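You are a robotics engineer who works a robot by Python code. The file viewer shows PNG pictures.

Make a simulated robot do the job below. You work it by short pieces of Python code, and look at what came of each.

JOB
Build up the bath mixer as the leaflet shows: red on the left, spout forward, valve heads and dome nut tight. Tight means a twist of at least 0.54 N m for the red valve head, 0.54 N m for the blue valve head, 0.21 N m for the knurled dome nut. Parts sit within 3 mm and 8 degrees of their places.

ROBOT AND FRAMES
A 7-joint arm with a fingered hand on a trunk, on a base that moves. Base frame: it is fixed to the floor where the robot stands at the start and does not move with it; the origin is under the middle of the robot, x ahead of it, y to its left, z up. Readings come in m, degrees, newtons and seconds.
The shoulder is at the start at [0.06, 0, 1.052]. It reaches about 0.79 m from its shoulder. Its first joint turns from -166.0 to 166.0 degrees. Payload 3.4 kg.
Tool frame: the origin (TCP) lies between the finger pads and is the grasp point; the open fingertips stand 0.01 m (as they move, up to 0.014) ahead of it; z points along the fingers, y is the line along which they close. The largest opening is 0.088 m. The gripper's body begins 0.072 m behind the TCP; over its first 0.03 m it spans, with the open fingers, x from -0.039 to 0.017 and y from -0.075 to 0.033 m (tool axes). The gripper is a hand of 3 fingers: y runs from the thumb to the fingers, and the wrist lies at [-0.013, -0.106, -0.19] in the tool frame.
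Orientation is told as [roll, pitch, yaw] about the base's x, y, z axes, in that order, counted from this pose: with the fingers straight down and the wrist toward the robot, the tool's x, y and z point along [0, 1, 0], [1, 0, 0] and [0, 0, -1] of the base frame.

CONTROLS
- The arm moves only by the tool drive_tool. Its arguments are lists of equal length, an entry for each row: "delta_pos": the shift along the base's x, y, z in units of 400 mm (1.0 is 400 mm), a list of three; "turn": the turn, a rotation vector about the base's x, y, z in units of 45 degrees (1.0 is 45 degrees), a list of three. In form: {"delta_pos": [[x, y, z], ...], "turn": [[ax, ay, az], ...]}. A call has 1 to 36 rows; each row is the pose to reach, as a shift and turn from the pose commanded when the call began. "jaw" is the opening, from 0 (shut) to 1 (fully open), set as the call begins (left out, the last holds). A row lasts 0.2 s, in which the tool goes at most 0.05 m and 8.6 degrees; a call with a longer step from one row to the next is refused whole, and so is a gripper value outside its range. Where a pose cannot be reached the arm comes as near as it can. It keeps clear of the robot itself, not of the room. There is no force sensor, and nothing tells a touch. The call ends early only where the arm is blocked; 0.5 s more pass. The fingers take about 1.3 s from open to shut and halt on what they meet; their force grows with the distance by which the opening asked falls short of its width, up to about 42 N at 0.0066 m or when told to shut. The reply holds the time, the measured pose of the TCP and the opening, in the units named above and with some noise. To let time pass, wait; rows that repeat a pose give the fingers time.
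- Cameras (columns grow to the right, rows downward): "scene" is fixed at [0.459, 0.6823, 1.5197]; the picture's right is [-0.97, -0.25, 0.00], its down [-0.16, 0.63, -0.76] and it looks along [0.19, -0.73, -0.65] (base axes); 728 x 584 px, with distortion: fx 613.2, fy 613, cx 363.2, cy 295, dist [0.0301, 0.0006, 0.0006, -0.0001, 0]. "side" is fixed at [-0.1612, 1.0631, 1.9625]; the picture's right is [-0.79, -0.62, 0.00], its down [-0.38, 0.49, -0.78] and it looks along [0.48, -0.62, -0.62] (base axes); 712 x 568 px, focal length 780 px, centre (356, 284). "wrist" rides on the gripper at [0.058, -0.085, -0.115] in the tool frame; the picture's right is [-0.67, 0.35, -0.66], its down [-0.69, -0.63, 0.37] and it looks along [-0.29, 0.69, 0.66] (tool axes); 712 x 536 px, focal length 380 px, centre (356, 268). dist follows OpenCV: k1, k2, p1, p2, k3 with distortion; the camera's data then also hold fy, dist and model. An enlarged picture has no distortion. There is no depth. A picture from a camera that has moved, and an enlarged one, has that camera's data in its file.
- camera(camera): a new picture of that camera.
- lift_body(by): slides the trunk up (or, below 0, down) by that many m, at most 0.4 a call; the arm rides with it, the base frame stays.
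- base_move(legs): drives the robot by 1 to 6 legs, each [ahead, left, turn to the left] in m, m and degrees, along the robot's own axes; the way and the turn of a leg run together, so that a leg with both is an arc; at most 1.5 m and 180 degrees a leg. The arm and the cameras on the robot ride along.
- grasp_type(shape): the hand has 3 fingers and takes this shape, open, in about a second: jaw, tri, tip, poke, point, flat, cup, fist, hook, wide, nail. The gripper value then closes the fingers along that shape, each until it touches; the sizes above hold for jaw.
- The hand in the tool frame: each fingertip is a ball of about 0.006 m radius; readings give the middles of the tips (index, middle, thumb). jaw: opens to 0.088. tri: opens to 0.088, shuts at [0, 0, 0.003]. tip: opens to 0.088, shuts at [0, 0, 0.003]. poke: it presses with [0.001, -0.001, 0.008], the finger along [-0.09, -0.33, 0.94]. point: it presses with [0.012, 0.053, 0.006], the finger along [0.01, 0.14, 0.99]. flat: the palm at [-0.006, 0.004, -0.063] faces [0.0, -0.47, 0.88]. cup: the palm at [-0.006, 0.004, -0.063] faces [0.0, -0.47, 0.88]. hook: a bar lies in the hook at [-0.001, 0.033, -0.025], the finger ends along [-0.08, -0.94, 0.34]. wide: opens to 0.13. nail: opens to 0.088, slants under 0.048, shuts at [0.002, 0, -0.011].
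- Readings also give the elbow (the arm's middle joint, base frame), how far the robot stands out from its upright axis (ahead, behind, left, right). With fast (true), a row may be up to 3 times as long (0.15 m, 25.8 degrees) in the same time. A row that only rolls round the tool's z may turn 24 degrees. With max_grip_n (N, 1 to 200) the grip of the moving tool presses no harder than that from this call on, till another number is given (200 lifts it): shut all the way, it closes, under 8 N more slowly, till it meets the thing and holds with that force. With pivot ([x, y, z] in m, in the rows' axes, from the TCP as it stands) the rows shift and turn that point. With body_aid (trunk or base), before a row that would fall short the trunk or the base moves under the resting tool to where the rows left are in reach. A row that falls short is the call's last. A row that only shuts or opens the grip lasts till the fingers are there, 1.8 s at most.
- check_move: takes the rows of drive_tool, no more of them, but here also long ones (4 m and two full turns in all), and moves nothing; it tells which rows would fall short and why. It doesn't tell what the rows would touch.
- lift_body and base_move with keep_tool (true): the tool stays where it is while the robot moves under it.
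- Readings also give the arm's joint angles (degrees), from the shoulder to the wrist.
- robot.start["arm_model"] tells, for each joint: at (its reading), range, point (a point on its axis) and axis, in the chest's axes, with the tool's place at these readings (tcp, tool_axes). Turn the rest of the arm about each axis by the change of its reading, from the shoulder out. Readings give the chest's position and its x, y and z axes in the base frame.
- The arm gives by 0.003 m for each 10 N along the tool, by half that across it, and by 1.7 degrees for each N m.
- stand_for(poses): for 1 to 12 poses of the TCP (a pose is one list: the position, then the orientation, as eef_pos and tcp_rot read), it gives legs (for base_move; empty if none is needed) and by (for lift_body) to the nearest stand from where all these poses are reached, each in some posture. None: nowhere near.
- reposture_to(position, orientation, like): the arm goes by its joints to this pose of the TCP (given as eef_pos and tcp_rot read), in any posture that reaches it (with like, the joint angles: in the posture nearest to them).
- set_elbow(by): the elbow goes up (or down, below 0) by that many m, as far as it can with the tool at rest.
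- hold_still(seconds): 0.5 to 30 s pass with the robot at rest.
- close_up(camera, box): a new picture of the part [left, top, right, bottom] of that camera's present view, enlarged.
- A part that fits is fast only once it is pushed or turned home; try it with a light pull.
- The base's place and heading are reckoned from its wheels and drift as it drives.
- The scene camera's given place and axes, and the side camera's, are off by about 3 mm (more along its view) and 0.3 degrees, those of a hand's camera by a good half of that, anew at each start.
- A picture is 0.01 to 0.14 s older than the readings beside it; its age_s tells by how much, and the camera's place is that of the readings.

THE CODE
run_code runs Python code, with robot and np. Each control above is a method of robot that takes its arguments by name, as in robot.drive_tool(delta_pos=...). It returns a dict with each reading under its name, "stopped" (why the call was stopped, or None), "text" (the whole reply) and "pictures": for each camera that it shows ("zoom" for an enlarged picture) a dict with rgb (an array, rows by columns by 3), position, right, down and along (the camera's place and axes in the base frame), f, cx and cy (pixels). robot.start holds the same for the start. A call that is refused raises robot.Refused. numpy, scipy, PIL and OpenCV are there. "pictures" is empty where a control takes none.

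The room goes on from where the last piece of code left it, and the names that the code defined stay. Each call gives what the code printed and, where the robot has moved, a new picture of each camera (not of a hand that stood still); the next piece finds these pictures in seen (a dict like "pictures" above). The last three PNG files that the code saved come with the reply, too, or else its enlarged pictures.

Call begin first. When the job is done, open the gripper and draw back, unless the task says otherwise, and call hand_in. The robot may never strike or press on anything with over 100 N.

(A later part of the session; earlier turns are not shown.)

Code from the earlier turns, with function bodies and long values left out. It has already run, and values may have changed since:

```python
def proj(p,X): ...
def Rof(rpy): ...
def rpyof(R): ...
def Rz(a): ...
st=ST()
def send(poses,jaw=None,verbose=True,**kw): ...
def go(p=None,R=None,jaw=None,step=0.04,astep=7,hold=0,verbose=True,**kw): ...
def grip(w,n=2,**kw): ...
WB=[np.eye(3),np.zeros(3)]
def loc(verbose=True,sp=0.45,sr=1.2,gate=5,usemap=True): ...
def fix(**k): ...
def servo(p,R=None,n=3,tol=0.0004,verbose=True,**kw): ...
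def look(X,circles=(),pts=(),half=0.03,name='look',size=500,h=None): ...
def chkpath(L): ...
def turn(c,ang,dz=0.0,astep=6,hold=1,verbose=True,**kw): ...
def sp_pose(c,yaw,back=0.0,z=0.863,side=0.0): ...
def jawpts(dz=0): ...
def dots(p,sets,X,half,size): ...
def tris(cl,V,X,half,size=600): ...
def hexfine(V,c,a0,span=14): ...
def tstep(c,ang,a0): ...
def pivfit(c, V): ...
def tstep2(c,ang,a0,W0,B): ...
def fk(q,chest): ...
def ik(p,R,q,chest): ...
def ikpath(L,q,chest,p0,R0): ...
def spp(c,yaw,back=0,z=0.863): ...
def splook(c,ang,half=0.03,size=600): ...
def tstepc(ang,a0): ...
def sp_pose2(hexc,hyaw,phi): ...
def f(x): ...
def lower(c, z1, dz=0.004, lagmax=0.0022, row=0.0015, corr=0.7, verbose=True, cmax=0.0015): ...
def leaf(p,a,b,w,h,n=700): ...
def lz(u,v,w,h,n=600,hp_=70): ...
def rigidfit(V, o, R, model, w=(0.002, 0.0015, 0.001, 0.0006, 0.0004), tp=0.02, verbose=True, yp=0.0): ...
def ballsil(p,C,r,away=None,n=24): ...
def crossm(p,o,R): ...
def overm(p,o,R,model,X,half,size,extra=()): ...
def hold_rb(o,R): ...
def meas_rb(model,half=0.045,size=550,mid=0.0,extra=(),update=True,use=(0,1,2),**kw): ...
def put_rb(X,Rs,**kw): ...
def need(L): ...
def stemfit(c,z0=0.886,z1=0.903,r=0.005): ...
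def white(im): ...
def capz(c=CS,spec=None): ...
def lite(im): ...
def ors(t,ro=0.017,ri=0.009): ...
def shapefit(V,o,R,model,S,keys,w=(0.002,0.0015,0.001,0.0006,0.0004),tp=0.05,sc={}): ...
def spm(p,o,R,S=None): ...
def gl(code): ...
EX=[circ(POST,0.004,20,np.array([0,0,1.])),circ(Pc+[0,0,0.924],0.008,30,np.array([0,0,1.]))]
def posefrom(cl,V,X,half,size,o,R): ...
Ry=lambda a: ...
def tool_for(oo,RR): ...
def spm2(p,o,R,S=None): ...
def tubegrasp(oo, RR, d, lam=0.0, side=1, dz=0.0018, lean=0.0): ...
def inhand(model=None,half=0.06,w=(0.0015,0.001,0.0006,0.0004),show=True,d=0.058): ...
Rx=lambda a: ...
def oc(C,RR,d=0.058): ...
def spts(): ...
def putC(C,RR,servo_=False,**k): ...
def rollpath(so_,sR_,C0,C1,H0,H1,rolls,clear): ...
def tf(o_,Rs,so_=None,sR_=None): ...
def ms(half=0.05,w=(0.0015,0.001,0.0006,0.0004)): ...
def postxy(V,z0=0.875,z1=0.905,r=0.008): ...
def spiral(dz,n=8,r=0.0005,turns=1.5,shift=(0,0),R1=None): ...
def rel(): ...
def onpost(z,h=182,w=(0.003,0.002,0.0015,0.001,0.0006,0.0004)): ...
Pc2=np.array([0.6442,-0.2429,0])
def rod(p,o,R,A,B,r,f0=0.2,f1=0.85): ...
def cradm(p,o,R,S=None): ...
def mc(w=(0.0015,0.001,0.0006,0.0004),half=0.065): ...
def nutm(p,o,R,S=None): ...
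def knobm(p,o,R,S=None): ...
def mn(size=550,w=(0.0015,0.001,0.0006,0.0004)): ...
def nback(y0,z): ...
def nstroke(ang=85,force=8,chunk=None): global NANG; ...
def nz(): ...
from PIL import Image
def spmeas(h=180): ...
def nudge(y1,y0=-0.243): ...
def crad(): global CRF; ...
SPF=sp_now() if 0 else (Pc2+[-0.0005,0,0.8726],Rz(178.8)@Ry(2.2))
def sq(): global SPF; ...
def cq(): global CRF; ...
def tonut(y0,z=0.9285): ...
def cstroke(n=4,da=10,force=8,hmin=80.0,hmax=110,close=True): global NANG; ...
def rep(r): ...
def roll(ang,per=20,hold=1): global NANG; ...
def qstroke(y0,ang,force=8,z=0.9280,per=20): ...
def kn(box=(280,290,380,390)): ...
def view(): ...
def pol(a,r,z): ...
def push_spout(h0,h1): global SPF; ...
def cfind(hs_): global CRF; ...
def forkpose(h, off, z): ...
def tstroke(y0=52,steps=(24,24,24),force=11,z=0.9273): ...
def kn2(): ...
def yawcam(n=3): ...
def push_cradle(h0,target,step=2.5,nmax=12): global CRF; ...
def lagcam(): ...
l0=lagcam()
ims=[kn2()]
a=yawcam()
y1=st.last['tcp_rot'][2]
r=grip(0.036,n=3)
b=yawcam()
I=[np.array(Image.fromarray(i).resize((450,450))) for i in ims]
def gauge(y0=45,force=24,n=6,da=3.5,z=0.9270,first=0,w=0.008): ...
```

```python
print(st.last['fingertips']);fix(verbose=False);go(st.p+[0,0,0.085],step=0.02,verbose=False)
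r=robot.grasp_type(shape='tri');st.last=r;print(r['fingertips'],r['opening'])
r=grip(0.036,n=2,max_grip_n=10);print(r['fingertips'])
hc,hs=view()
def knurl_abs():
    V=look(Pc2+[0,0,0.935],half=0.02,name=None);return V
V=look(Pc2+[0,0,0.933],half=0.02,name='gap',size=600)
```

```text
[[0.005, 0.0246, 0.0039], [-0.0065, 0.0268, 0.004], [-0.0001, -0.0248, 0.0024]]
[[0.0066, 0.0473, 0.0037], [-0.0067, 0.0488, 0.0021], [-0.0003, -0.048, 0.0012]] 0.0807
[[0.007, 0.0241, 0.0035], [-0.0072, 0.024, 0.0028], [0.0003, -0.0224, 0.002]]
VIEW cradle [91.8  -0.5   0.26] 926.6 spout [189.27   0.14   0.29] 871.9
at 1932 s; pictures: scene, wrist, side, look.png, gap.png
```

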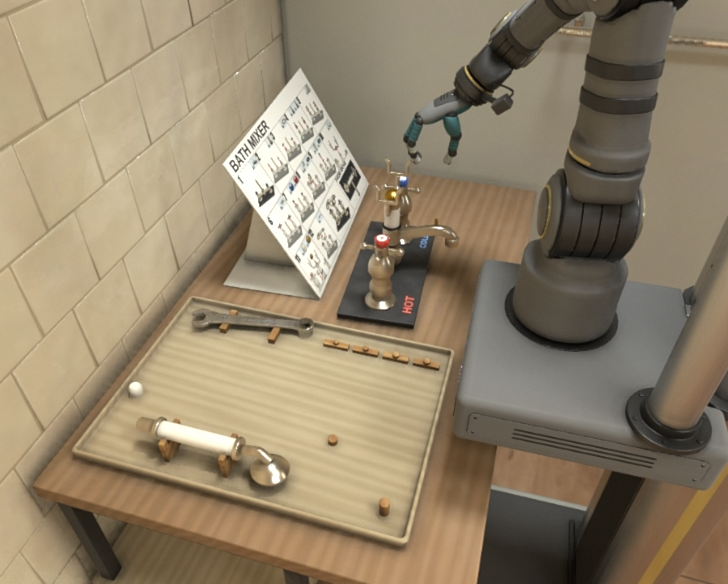

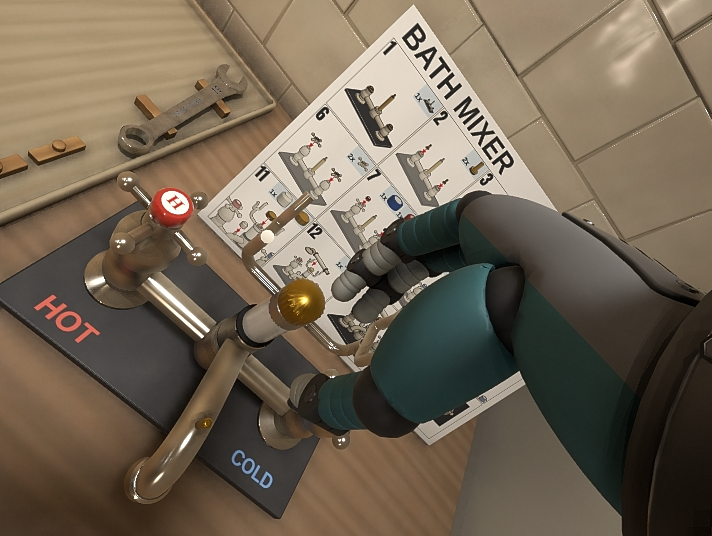

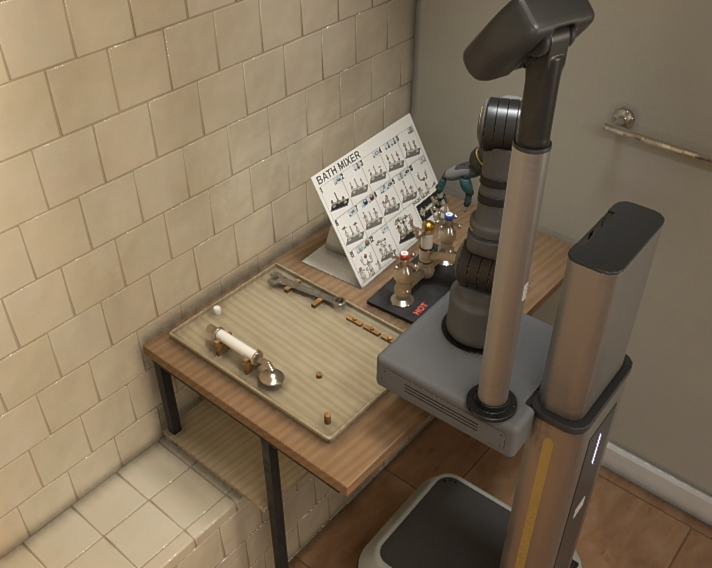

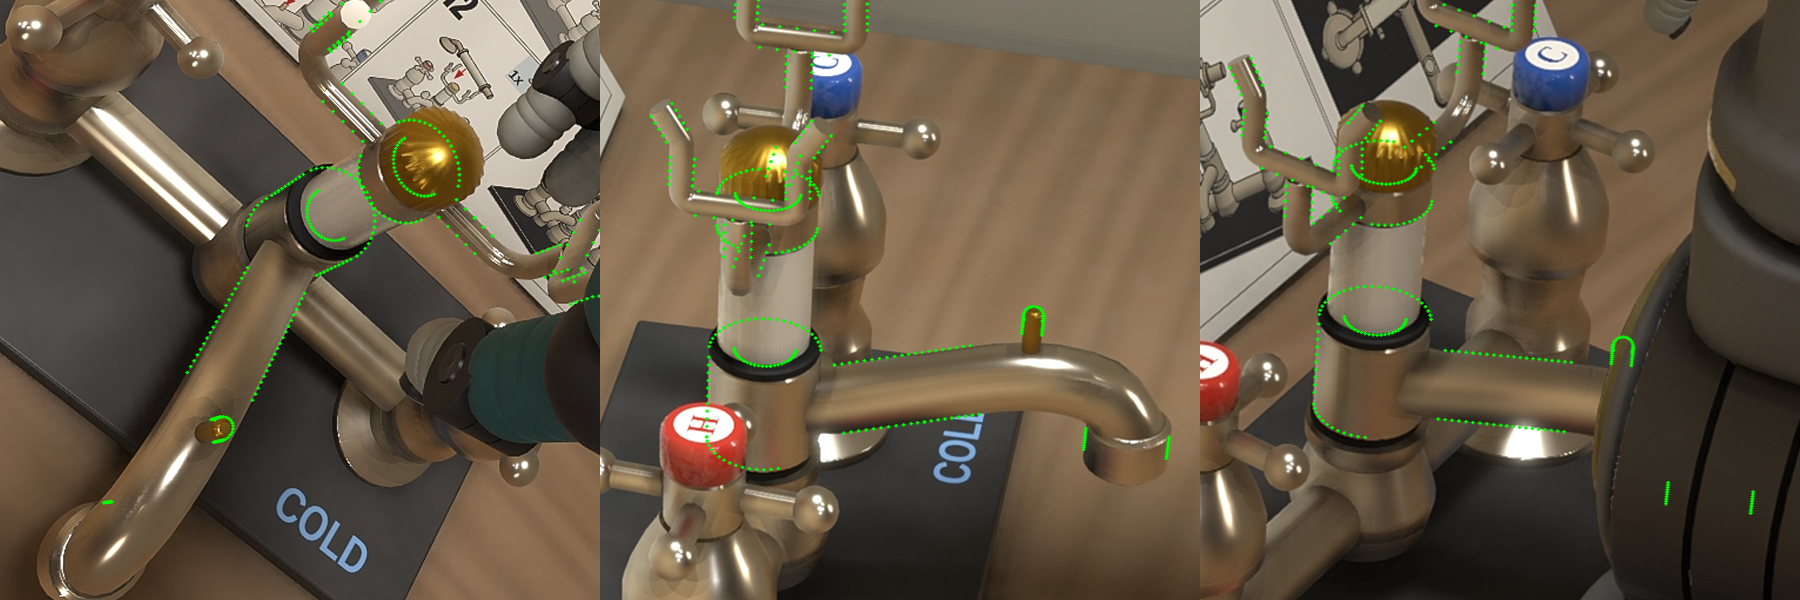

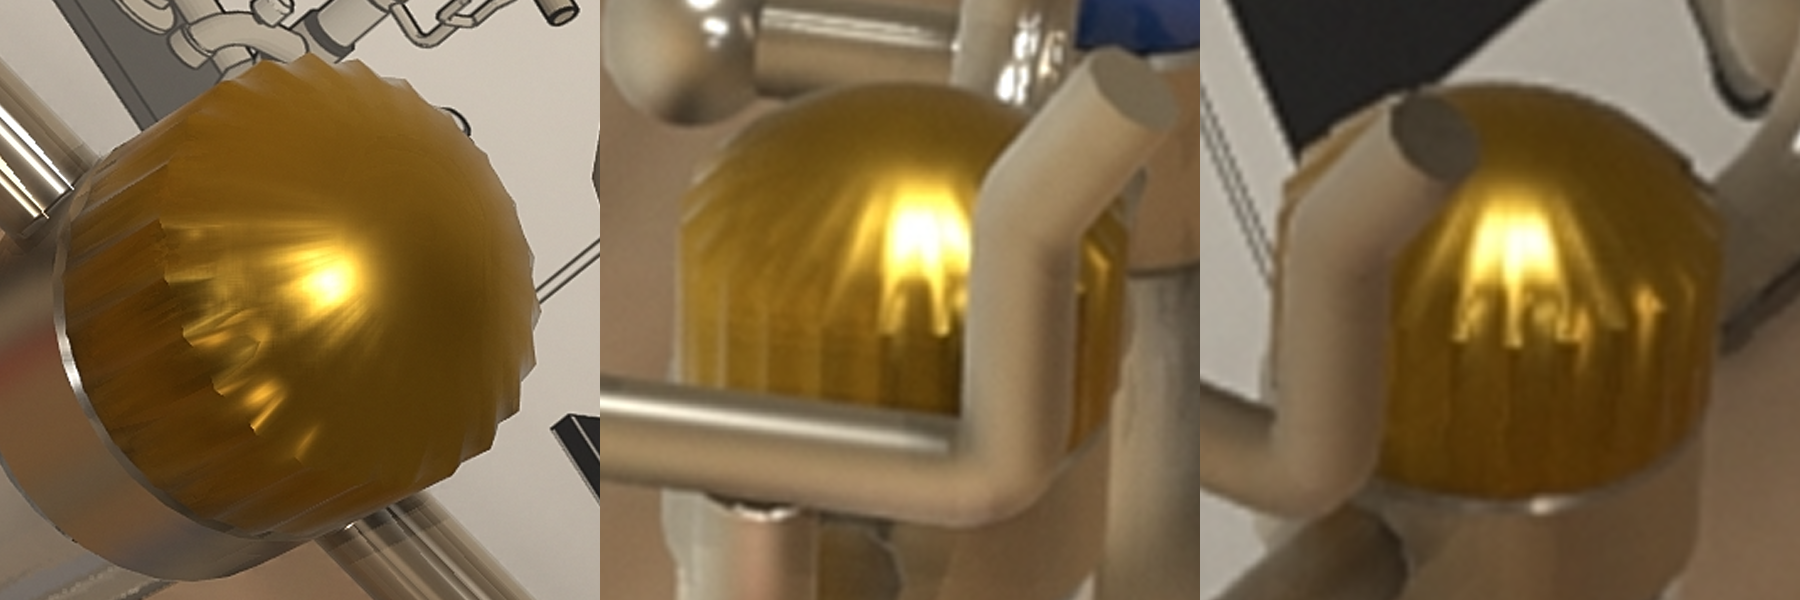

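```python
from scipy.ndimage import map_coordinates
def kphase(show=False):
    V=look(Pc2+[0,0,0.933],half=0.02,name=None);out=[]
    for p in V:
        d=p['position'][:2]-Pc2[:2];a0=np.degrees(np.arctan2(d[1],d[0]))
        g=np.asarray(p['rgb'],float)[...,:2].mean(2)
        A=np.arange(a0-60,a0+60,0.25);S=[];W=[]
        for z in np.arange(0.9305,0.9376,0.001):
            X=np.c_[Pc2[0]+0.0148*np.cos(np.radians(A)),Pc2[1]+0.0148*np.sin(np.radians(A)),np.full(len(A),z)]
            uv=proj(p,X);v=map_coordinates(g,[uv[:,1],uv[:,0]],order=1,mode='nearest')
            col=np.stack([map_coordinates(np.asarray(p['rgb'],float)[...,k],[uv[:,1],uv[:,0]],order=1,mode='nearest') for k in range(3)],1)
            ok=(col[:,2]<0.45*col[:,0]).astype(float)
            from scipy.ndimage import uniform_filter1d as uf, minimum_filter1d as mf
            lv=np.log(v+5);lv=lv-uf(lv,60);ok=uf(mf(ok,50),20)
            S.append(np.sum(lv*ok*np.exp(1j*24*np.radians(A))));W.append(ok.sum())
        s=np.sum(S);out.append((round(np.degrees(np.angle(s))/24%15,1),round(abs(s)/max(1,np.sum(W)),3)))
    return out
print(kphase(),kphase())
def push_spout(h0,h1,extra=0.0):
    sg=np.sign(h1-h0);y0=min(90,h0-90+2)
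    go(pol(h0,0.092,1.0),[0,0,y0-8],verbose=False)
    go(pol(h0,0.092,0.92),[0,0,y0],verbose=False,step=0.03); servo(pol(h0,0.092,0.90),[0,0,y0],n=1,verbose=False)
    servo(pol(h0,0.092,0.8685),[0,0,y0],step=0.012,n=2)
    a1=h1+(6.9+extra)*sg;n=int(np.ceil(abs(a1-h0)/1.5));y1=min(92,h1-90)
    P=[(pol(h0+(a1-h0)*i/n,0.092,0.8685),Rof([0,0,y0+(y1-y0)*i/n])) for i in range(1,n+1)]
    r=send(P+[P[-1]]*1,verbose=False);print('pushed lag',np.round((WB[0]@np.array(r['eef_pos'])+WB[1]-st.p)*1e3,1),r['eef_pos'],r['tcp_rot'],r['fingertips']);loc(verbose=False);print(np.round((st.mp-st.p)*1e3,1))
    Image.fromarray(robot.camera(camera='wrist')['pictures']['wrist']['rgb']).save('push.png')
    go(pol(h1,0.092,0.8685),step=0.004,hold=1,verbose=False);loc(verbose=False);print('free',np.round((st.mp-st.p)*1e3,1),st.last['tcp_rot'])
    go(pol(h1,0.092,1.0),step=0.03,verbose=False); fix(verbose=False)
    global SPF
    SPF=(SPF[0],Rz(h1)@Ry(0.2))
push_spout(189.3,182.0)
servo([0.58,-0.243,1.02],[0,0,5],n=2,verbose=False);cfind([84,88,92]);print(kphase())
```

```text
[(np.float64(5.3), np.float64(0.008)), (np.float64(3.0), np.float64(0.033)), (np.float64(11.8), np.float64(0.011))] [(np.float64(5.1), np.float64(0.008)), (np.float64(2.9), np.float64(0.032)), (np.float64(11.9), np.float64(0.012))]
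servo 1 [ 553.9 -259.1  869.7] [ 0.2  -0.18 89.87] open 0.037 q [74.9, 44.3, 18.3, 97.2, 6.2, 72.5, -151.5]
pushed lag [ 0.3 -2.8  1.4] [0.5537, -0.2376, 0.8697] [-0.1, 0.4, 92.2] [[0.007, 0.0241, 0.0035], [-0.0072, 0.024, 0.0028], [0.0012, -0.028, 0.0033]]
[ 0.5 -2.5  1.3]
free [1.3 1.5 0.7] [0.1, 0.1, 92.3]
84 rigid [ 644.59 -242.53  927.14] ypr [86.67 -0.3   0.36] n 544 med 0.12
88 rigid [ 644.59 -242.54  927.14] ypr [86.66 -0.29  0.36] n 544 med 0.119
92 rigid [ 644.99 -242.7   926.48] ypr [91.5   0.91 -0.36] n 501 med 0.155
[(np.float64(0.2), np.float64(0.009)), (np.float64(13.1), np.float64(0.01)), (np.float64(9.7), np.float64(0.008))]
at 1947 s; pictures: scene, wrist, side, push.png
```

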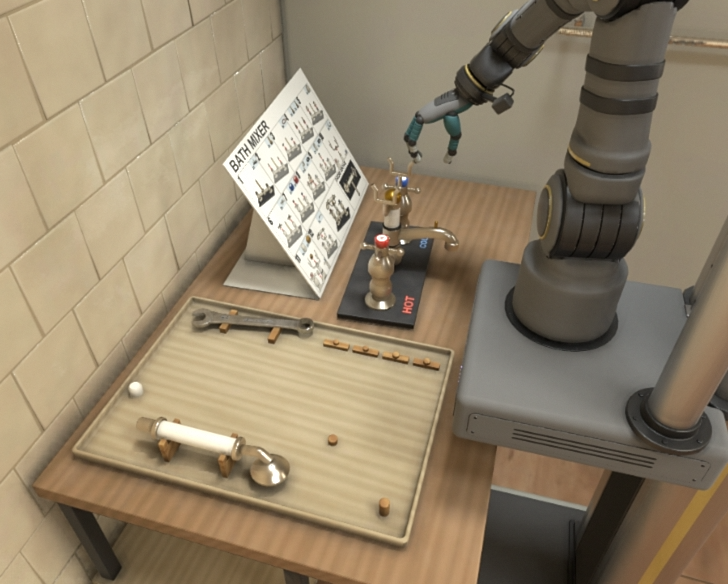

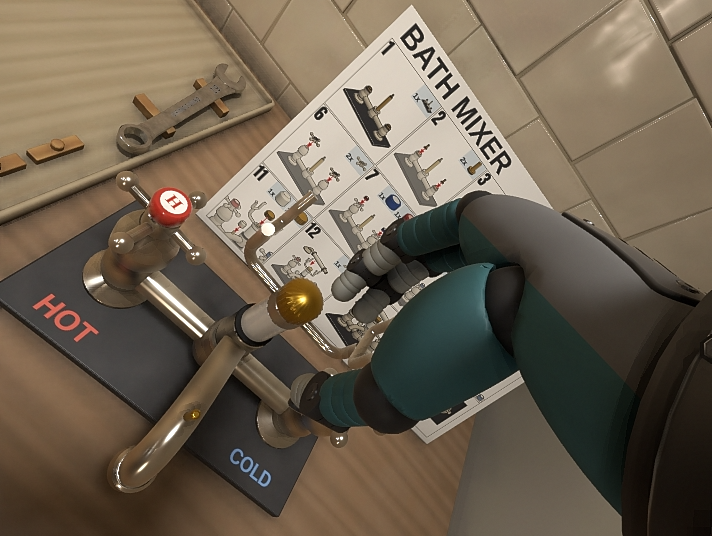

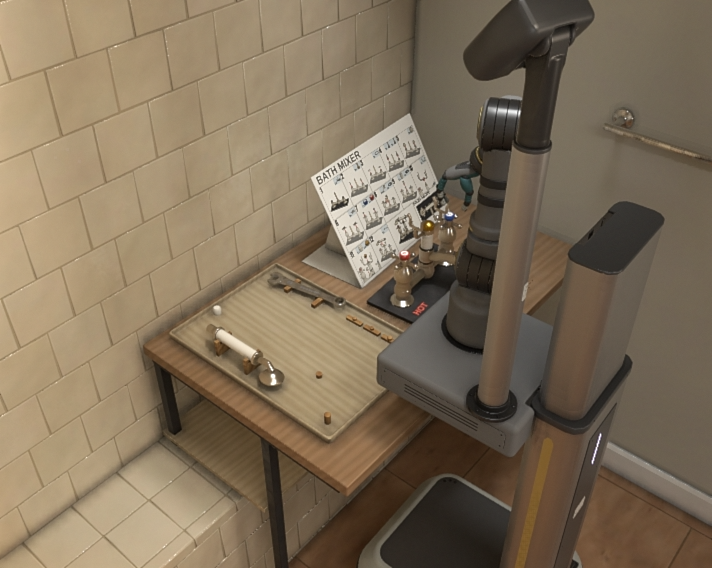

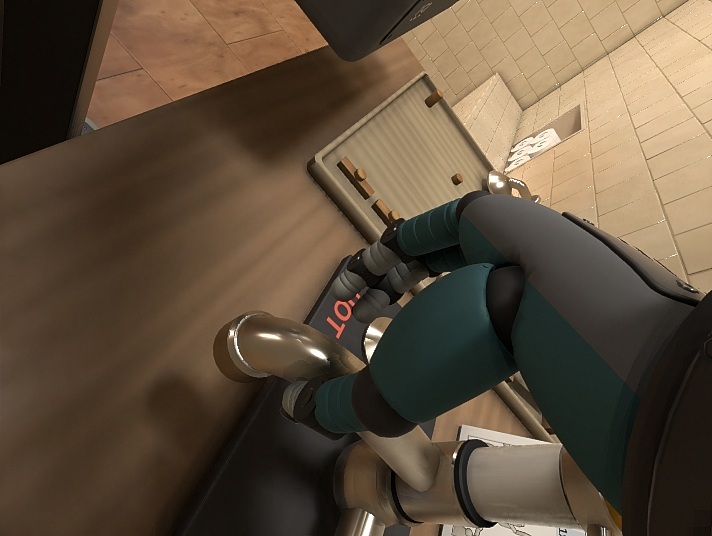

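```python
old=Image.open('gap.png').copy()
CRF=(np.array([0.6446,-0.2425,0.9271]),Rz(86.7));SPF=(SPF[0],Rz(184)@Ry(0.2));hc,hs=view()
V=look(Pc2+[0,0,0.933],half=0.02,name='gap',size=600);new=Image.open('gap.png').copy()
Image.fromarray(np.vstack([np.array(old)[:, :, :3],np.array(new)[:, :, :3]])).save('cmp.png');print(kphase())
```

```text
VIEW cradle [86.67 -0.33  0.35] 927.1 spout [183.58   0.13   0.22] 871.8
[(np.float64(14.8), np.float64(0.008)), (np.float64(13.2), np.float64(0.009)), (np.float64(9.6), np.float64(0.009))]
at 1949 s; pictures: scene, wrist, side, look.png, gap.png, cmp.png
```

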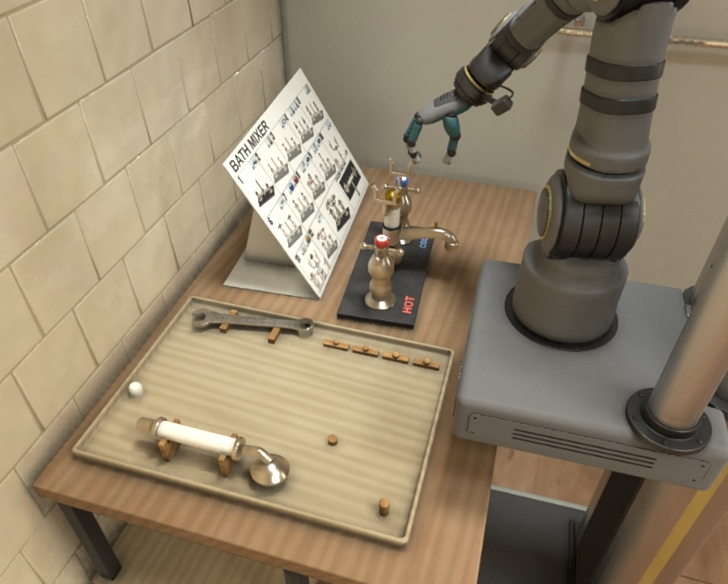

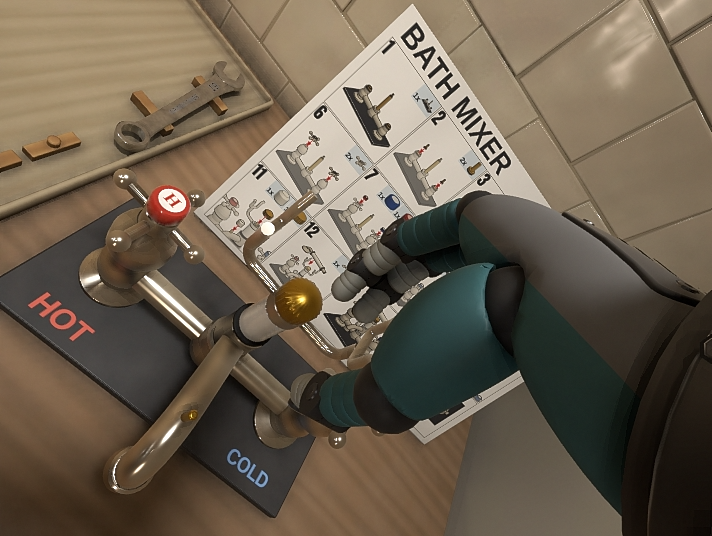

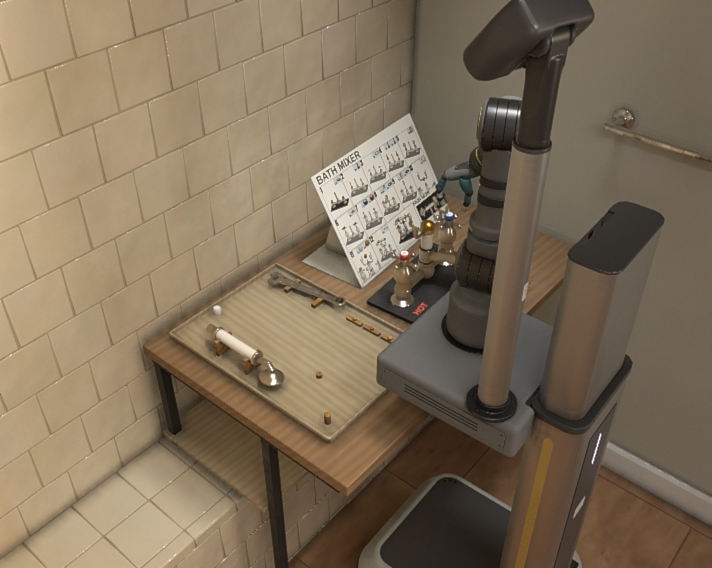

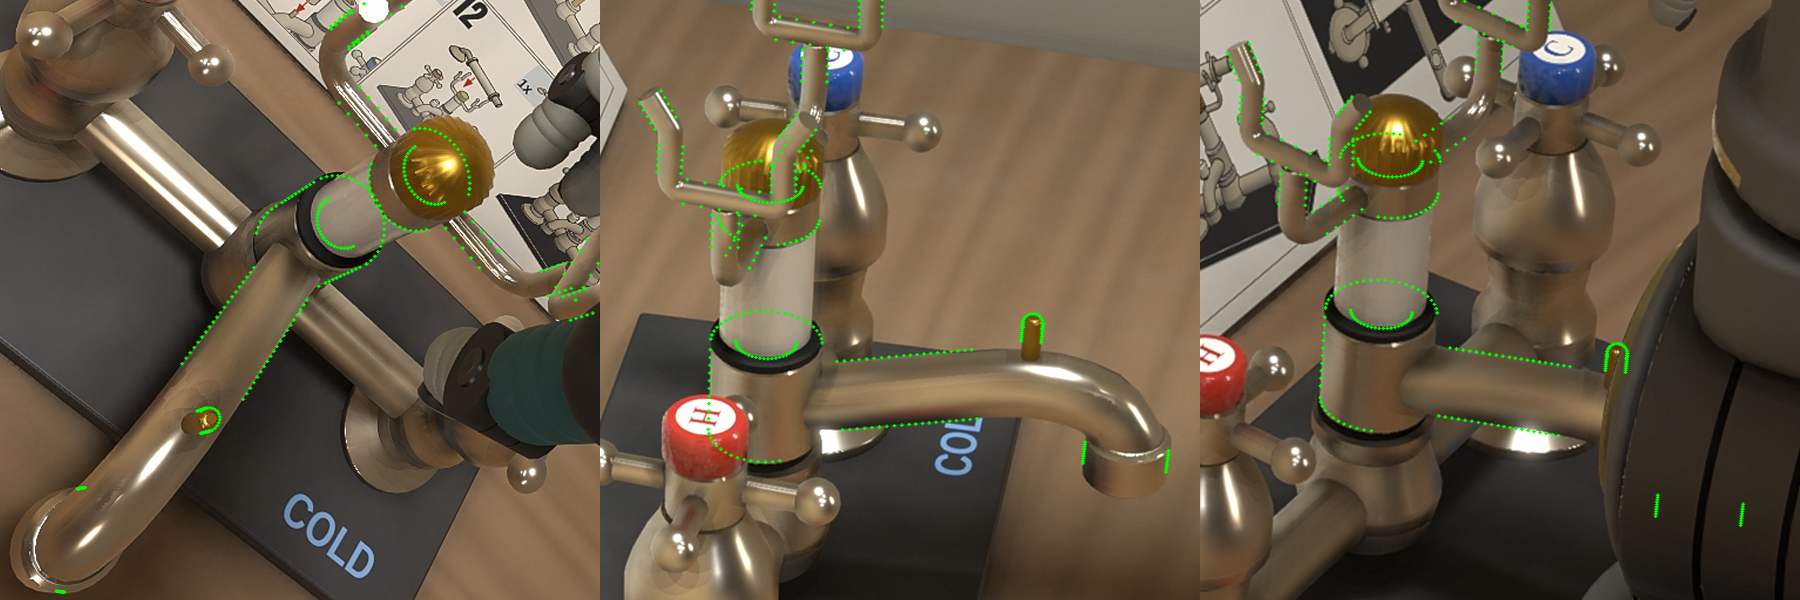

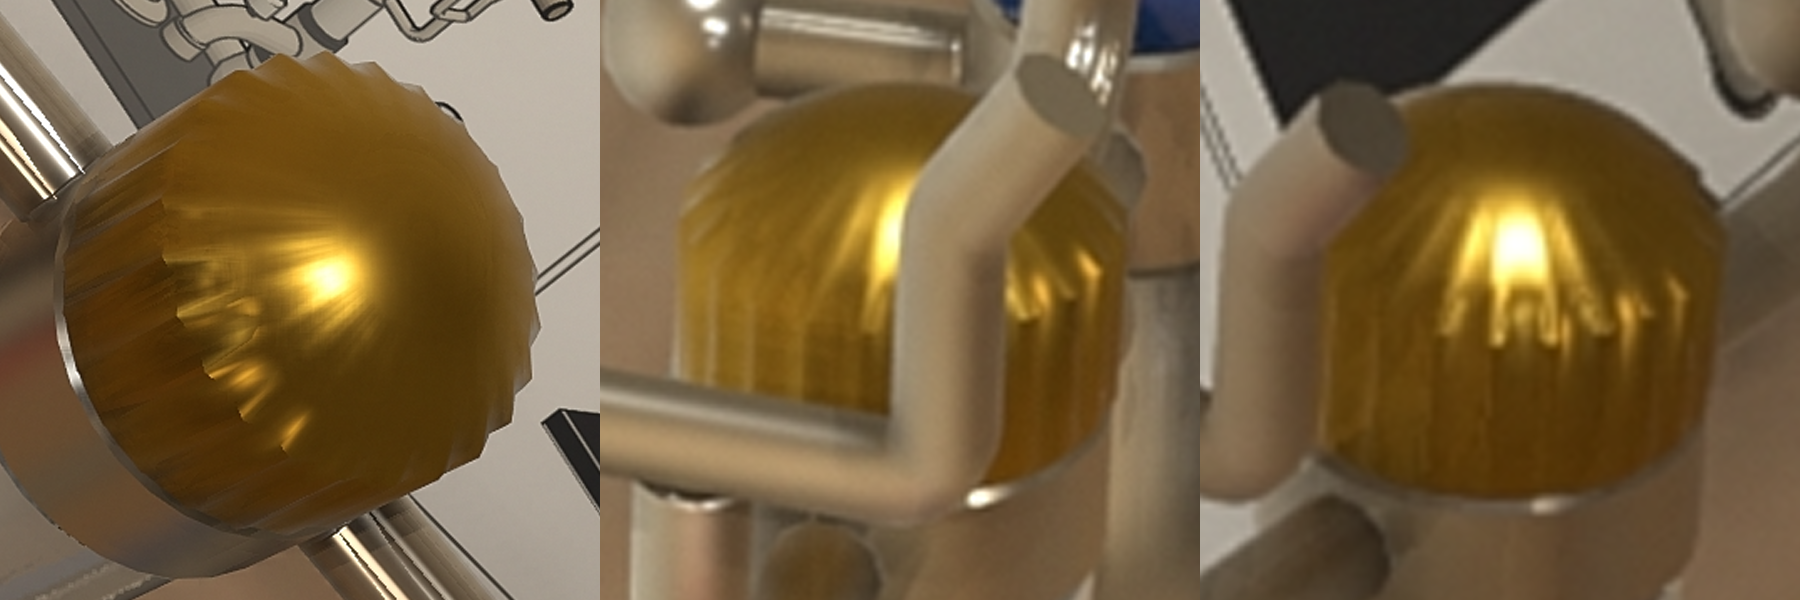

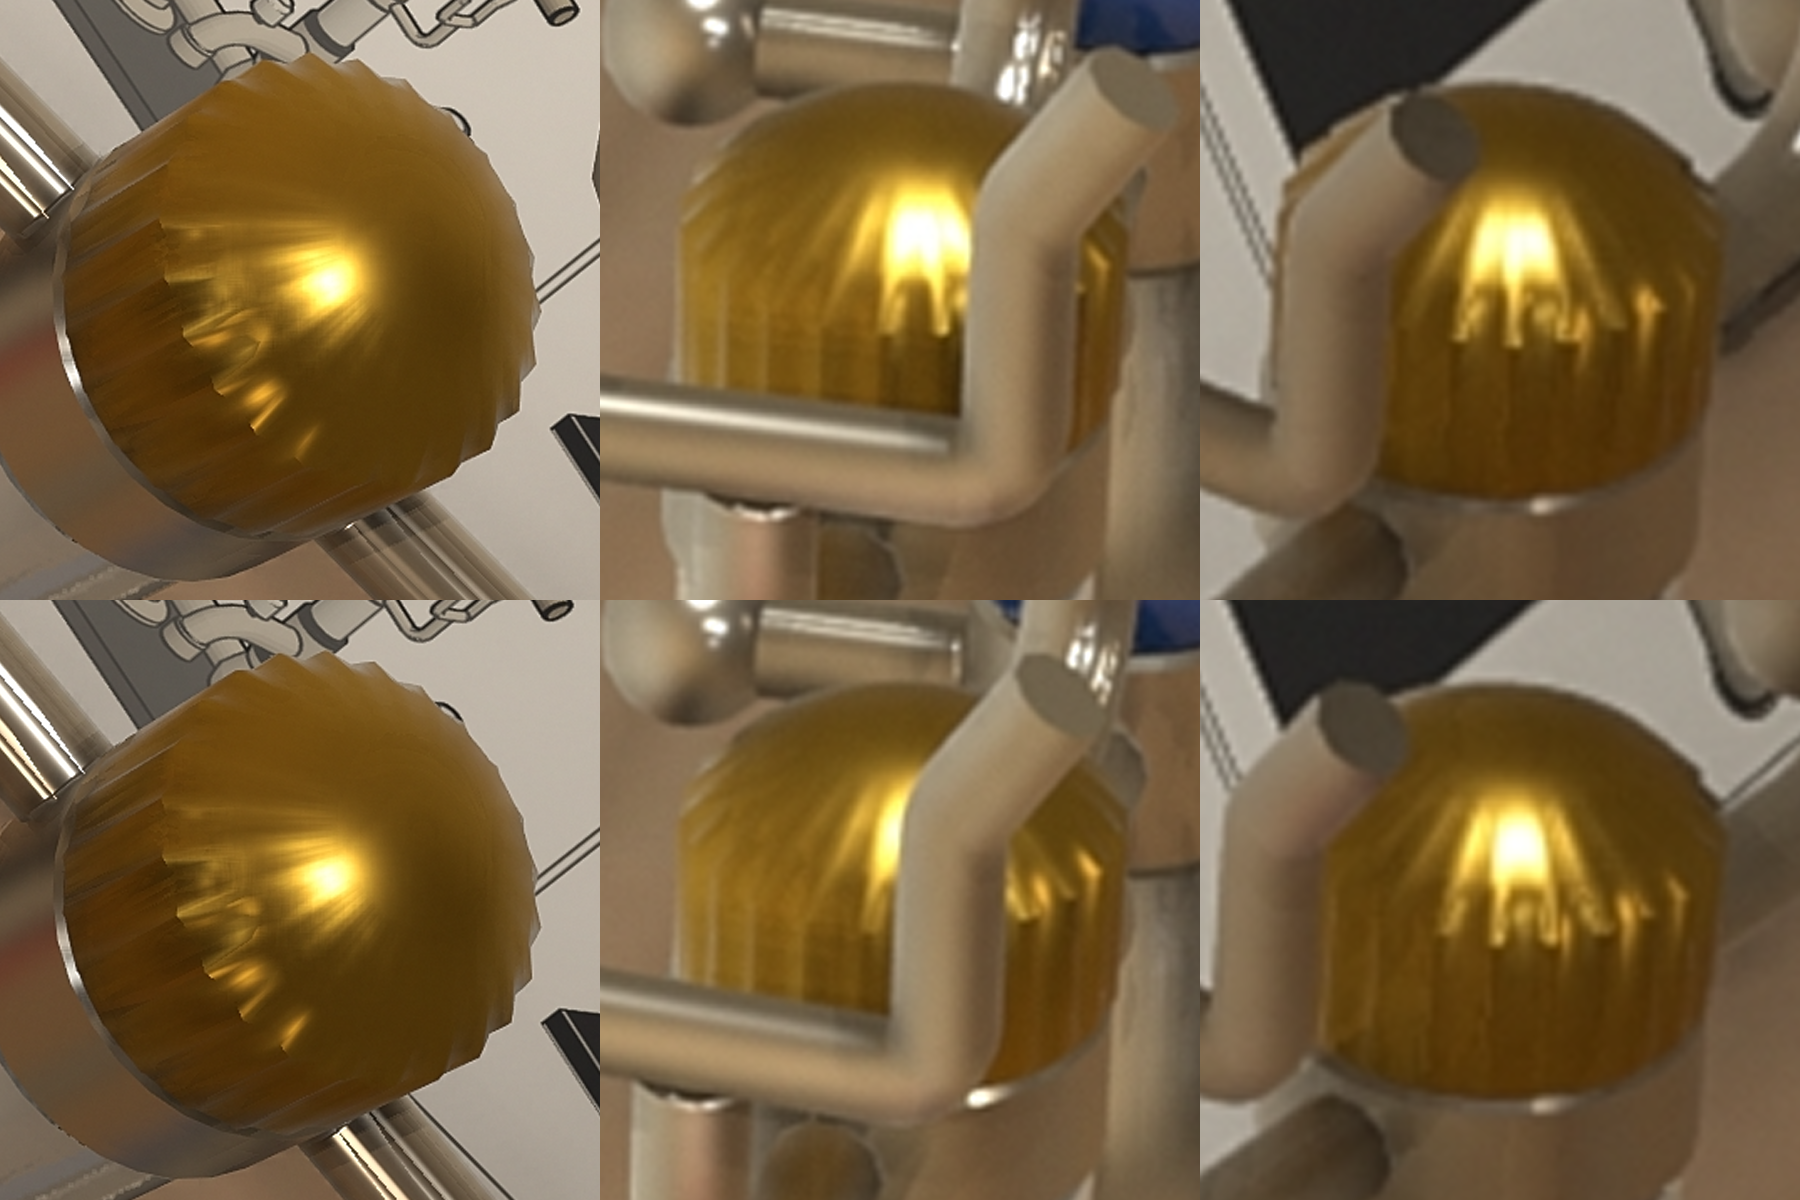

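```python
am=robot.start['arm_model'];print([j['range'] for j in (am['joints'] if 'joints' in am else am)] if not isinstance(am,list) else am)
print([ (np.round(np.mean(e[0],0)*1e3,1) if hasattr(e[0],'shape') else e) for e in EX])
for y in (90,100,110,120):
    print(y,chkpath([(pol(183,0.092,1.0),[0,0,85]),(pol(183,0.092,0.868),[0,0,90]),(pol(220,0.092,0.868),[0,0,y])]))
Image.fromarray(robot.camera(camera='wrist')['pictures']['wrist']['rgb']).save('w.png')
```

```text
Traceback (most recent call last):
  File "code302", line 1, in <module>
    am=robot.start['arm_model'];print([j['range'] for j in (am['joints'] if 'joints' in am else am)] if not isinstance(am,list) else am)
                                       ~^^^^^^^^^
TypeError: string indices must be integers, not 'str'
at 1949 s; pictures: none, as the robot has not moved
```

```python
print(am['range'] if 'range' in am else am)
for e in EX:
    try: print(np.round(np.mean(e[0],0)*1e3,1),np.round(np.ptp(e[0],axis=0)*1e3,1))
    except Exception as x: print(type(e),x)
for y in (90,100,110,120):
    print(y,chkpath([(pol(183,0.092,1.0),[0,0,85]),(pol(183,0.092,0.868),[0,0,90]),(pol(220,0.092,0.868),[0,0,y])]))
Image.fromarray(robot.camera(camera='wrist')['pictures']['wrist']['rgb']).save('w.png')
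```

```text
[[-164.0, 164.0], [-84.0, 118.0], [-147.0, 147.0], [2.0, 147.0], [-164.0, 164.0], [-115.0, 115.0], [-172.0, 172.0]]
448.6 1183.4
444.4 1166.9
90 (9, 'every row is in reach')
100 (9, 'every row is in reach')
110 (10, 'every row is in reach')
120 (10, 'every row is in reach')
at 1949 s; pictures: scene, wrist, side, w.png
```

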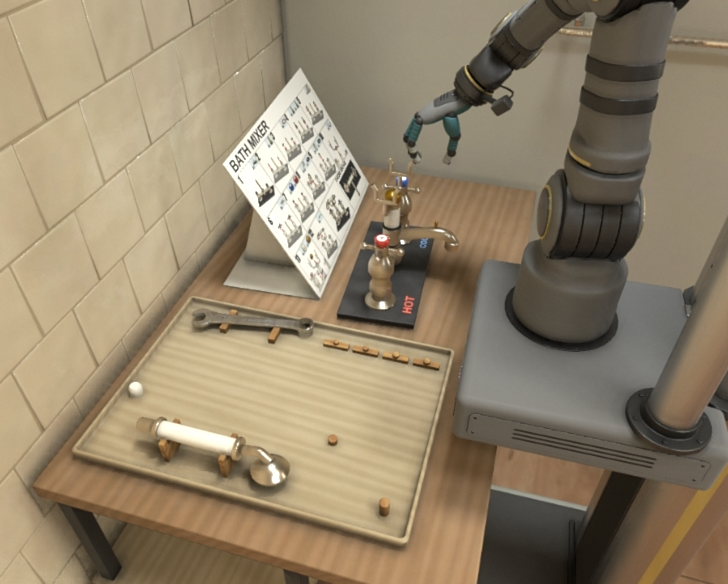

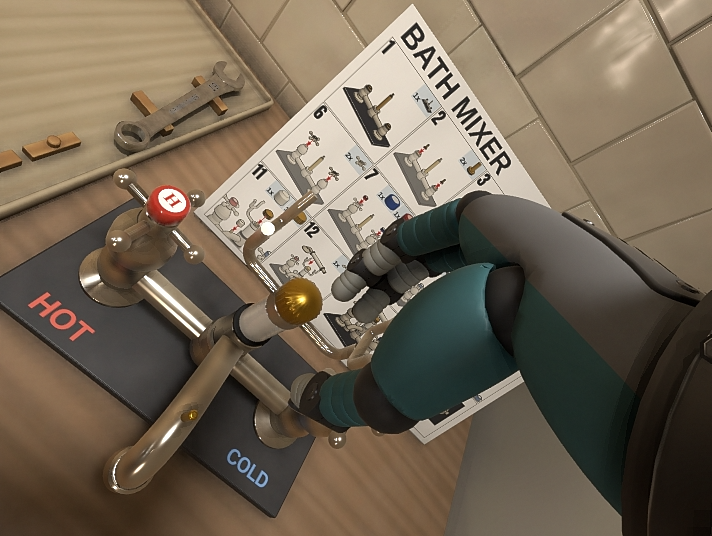

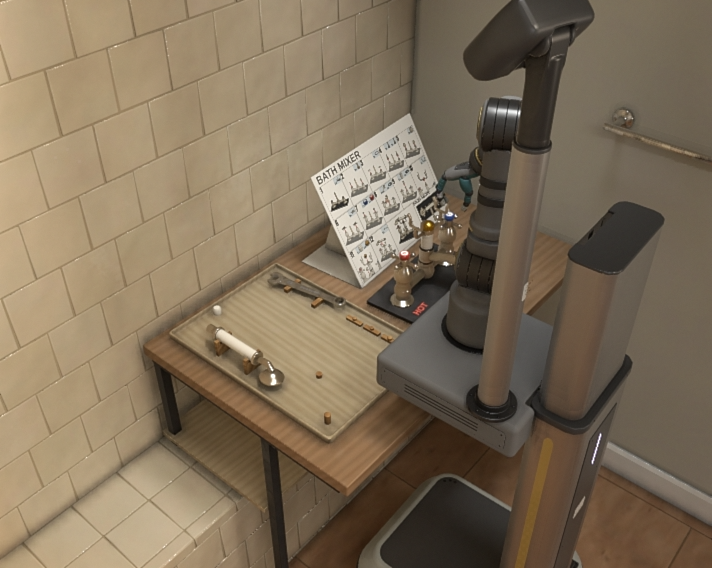

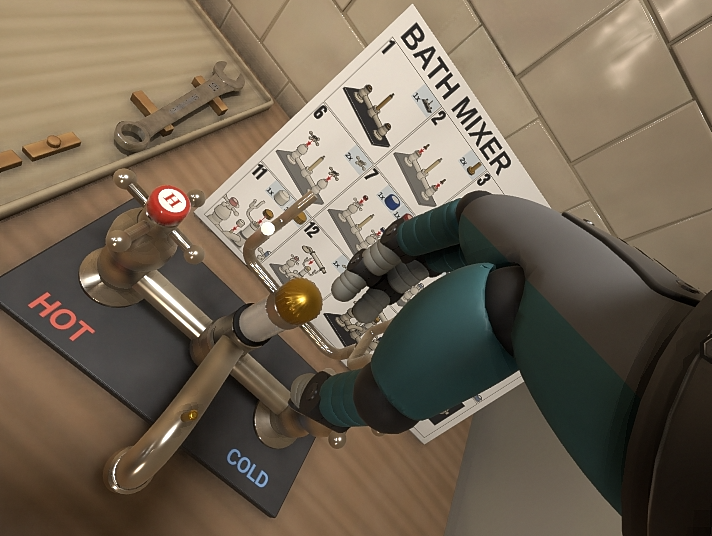

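```python
def kimg():
    V=look(Pc2+[0,0,0.936],half=0.018,name=None);out=[]
    for p in V[1:]:
        X=np.array([Pc2+[0,0,0.936]]);u=proj(p,X)[0];s=p['f']*0.018/np.linalg.norm(p['position']-X[0])
        im=Image.fromarray(p['rgb']).crop((int(u[0]-s),int(u[1]-0.3*s),int(u[0]+s),int(u[1]+0.75*s))).resize((420,220));a=np.array(im)[:,:,:3].copy();a[:8,::20]=[0,255,0];out.append(a)
    return np.hstack(out)
def arc_spout(h0,a1,step=4.0,yaw=92,w=0.040,film=True,force=30):
    sg=np.sign(a1-h0);R_=Rof([0,0,yaw]);grip(w,n=1,max_grip_n=force)
    go(pol(h0,0.092,1.0),[0,0,yaw-8],verbose=False)
    go(pol(h0,0.092,0.92),R_,verbose=False,step=0.03); servo(pol(h0,0.092,0.90),R_,n=1,verbose=False)
    servo(pol(h0,0.092,0.8685),R_,step=0.012,n=2)
    a=h0+sg*5;go(pol(a,0.092,0.8685),R_,step=0.003,verbose=False);ims=[kimg()]
    n=int(np.ceil(abs(a1-a)/step))
    for b in np.linspace(a,a1,n+1)[1:]:
        r=go(pol(b,0.092,0.8685),R_,step=0.003,hold=1,verbose=False);loc(verbose=False);ims.append(kimg())
        print('pol %.1f'%b,'lag',np.round((st.mp-st.p)*1e3,1),r['tcp_rot'],np.round(np.array(r['fingertips'])[:,:2].ravel()*1e3,1))
        if r['stopped']:break
    if len(ims)%2: ims.append(ims[-1]*0)
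    k=len(ims)//2;Image.fromarray(np.hstack([np.vstack(ims[:k]),np.vstack(ims[k:])])).save('film.png')
def leave_spout(h1):
    global SPF
    go(pol(h1,0.092,0.8685),step=0.004,hold=1,verbose=False);loc(verbose=False);print('free',np.round((st.mp-st.p)*1e3,1),st.last['tcp_rot'])
    go(pol(h1,0.092,1.0),step=0.03,verbose=False); fix(verbose=False);SPF=(SPF[0],Rz(h1)@Ry(0.2))
arc_spout(183.6,215.0)
```

```text
servo 1 [ 551.3 -248.8  871.1] [-0.07  0.01 92.02] open 0.0393 q [74.5, 42.8, 18.3, 99.9, 5.8, 71.4, -152.9]
Traceback (most recent call last):
  File "code304", line 24, in <module>
    arc_spout(183.6,215.0)
    ~~~~~~~~~^^^^^^^^^^^^^
  File "code304", line 12, in arc_spout
    a=h0+sg*5;go(pol(a,0.092,0.8685),R_,step=0.003,verbose=False);ims=[kimg()]
                                                                       ~~~~^^
  File "code304", line 5, in kimg
    im=Image.fromarray(p['rgb']).crop((int(u[0]-s),int(u[1]-0.3*s),int(u[0]+s),int(u[1]+0.75*s))).resize((420,220));a=np.array(im)[:,:,:3].copy();a[:8,::20]=[0,255,0];out.append(a)
                                           ~^^^
IndexError: invalid index to scalar variable.
at 1957 s; pictures: scene, wrist, side, 5062_zoom.png, 5063_zoom.png, 5064_zoom.png
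```

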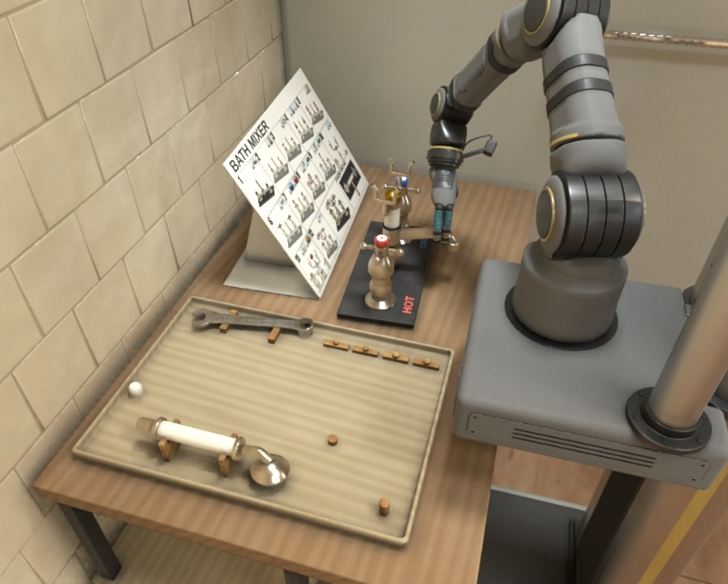

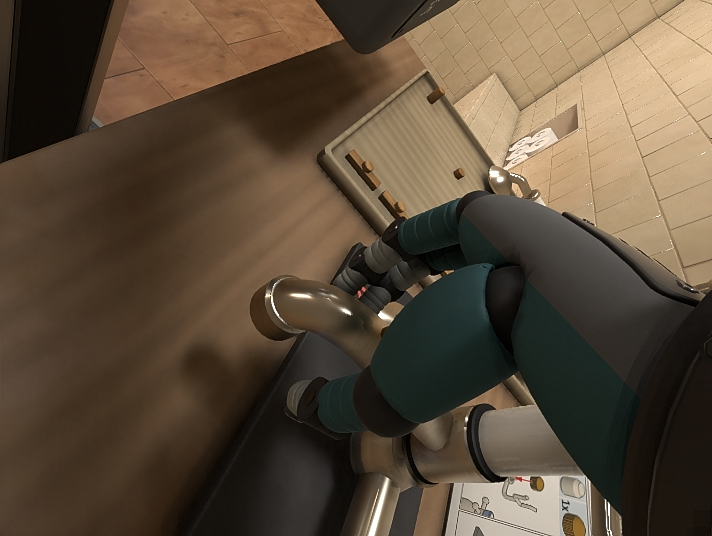

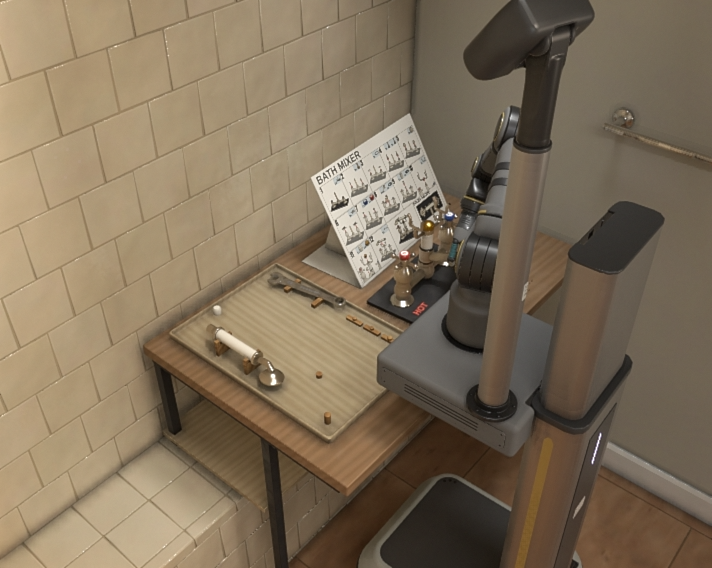

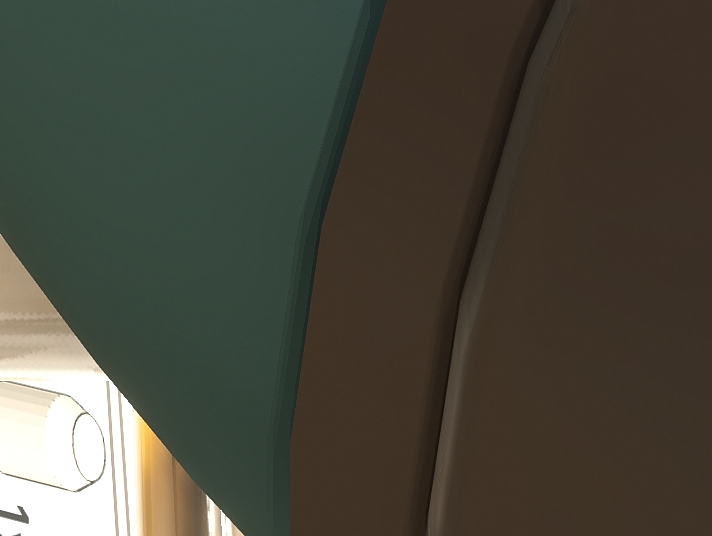

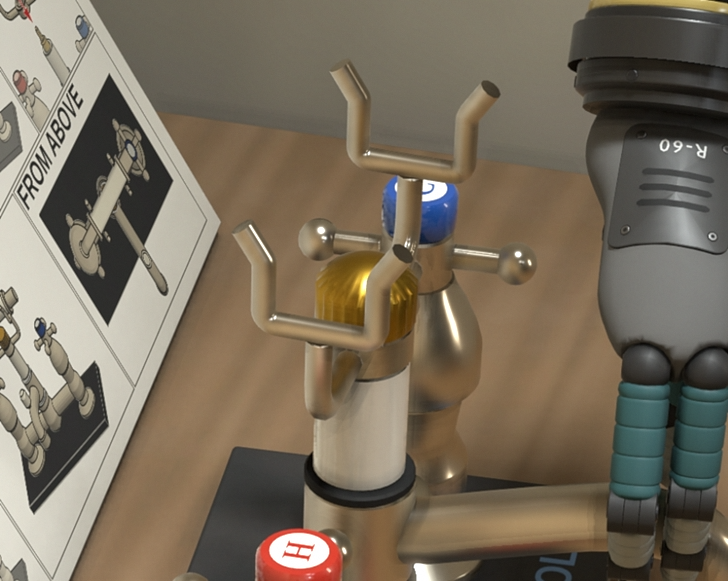

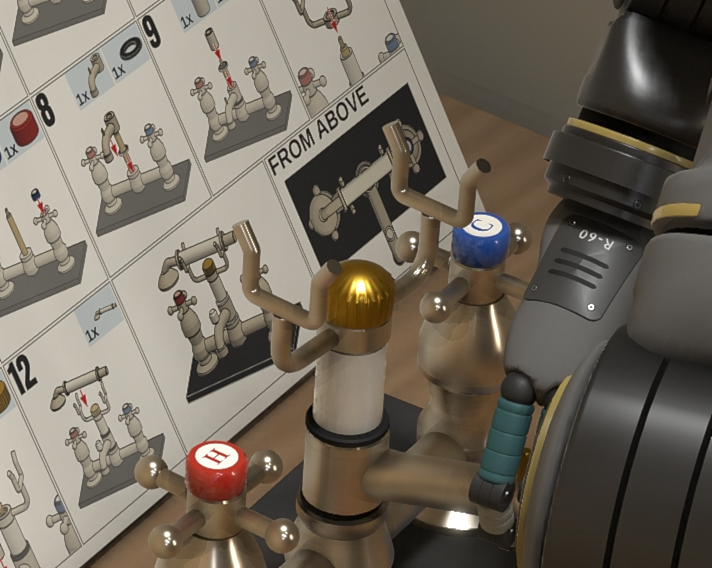

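```python
def kimg():
    V=look(Pc2+[0,0,0.936],half=0.018,name=None);out=[]
    for p in V[1:]:
        X=Pc2+[0,0,0.936];u=np.ravel(proj(p,np.array([X])));s=p['f']*0.018/np.linalg.norm(p['position']-X)
        im=Image.fromarray(p['rgb']).resize((420,220),Image.BICUBIC,box=(u[0]-s,u[1]-0.3*s,u[0]+s,u[1]+0.75*s));a=np.array(im)[:,:,:3].copy();a[:8,::20]=[0,255,0];out.append(a)
    return np.hstack(out)
def arc2(a,a1,step=4.0,z=0.8685):
    R_=st.R.copy();ims=[kimg()];n=int(np.ceil(abs(a1-a)/step))
    for b in np.linspace(a,a1,n+1)[1:]:
        r=go(pol(b,0.092,z),R_,step=0.003,hold=1,verbose=False);loc(verbose=False);ims.append(kimg())
        print('pol %.1f'%b,'lag',np.round((st.mp-st.p)*1e3,1),r['tcp_rot'],np.round(np.array(r['fingertips'])[:,:2].ravel()*1e3,1))
        if r['stopped']:break
    if len(ims)%2: ims.append(ims[-1]*0)
    k=len(ims)//2;Image.fromarray(np.hstack([np.vstack(ims[:k]),np.vstack(ims[k:])])).save('film.png')
def at_spout(h0,yaw=92,w=0.040,force=30):
    R_=Rof([0,0,yaw]);grip(w,n=1,max_grip_n=force)
    go(pol(h0,0.092,1.0),[0,0,yaw-8],verbose=False)
    go(pol(h0,0.092,0.92),R_,verbose=False,step=0.03); servo(pol(h0,0.092,0.90),R_,n=1,verbose=False)
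    servo(pol(h0,0.092,0.8685),R_,step=0.012,n=2)
arc2(188.6,215.0)
```

```text
pol 192.4 lag [ 0.3  1.2 -2.2] [0.0, -0.1, 92.1] [  7.4  27.6  -7.   27.3  -0.9 -27.5]
pol 196.1 lag [-0.9  1.9 -1.8] [0.0, -0.2, 92.1] [  7.6  25.7  -7.   26.7  -0.9 -27.5]
pol 199.9 lag [-2.   3.3 -1.5] [0.0, 0.0, 92.2] [  6.4  25.6  -7.   26.7  -0.9 -27.5]
pol 203.7 lag [-3.1  3.3 -2.1] [0.1, 0.0, 92.3] [  6.4  25.6  -6.5  26.9  -0.9 -27.5]
pol 207.5 lag [-4.   2.9 -1.7] [0.1, -0.1, 92.5] [  8.1  24.7  -6.5  26.9  -0.9 -27.5]
pol 211.2 lag [-4.4  3.4 -3.2] [0.1, -0.2, 92.6] [  7.4  25.4  -6.5  26.9  -0.9 -27.5]
pol 215.0 lag [-5.9  3.5 -2.4] [0.3, -0.1, 92.7] [  6.5  26.4  -6.3  26.2  -0.9 -27.5]
at 1965 s; pictures: scene, wrist, side, film.png
```

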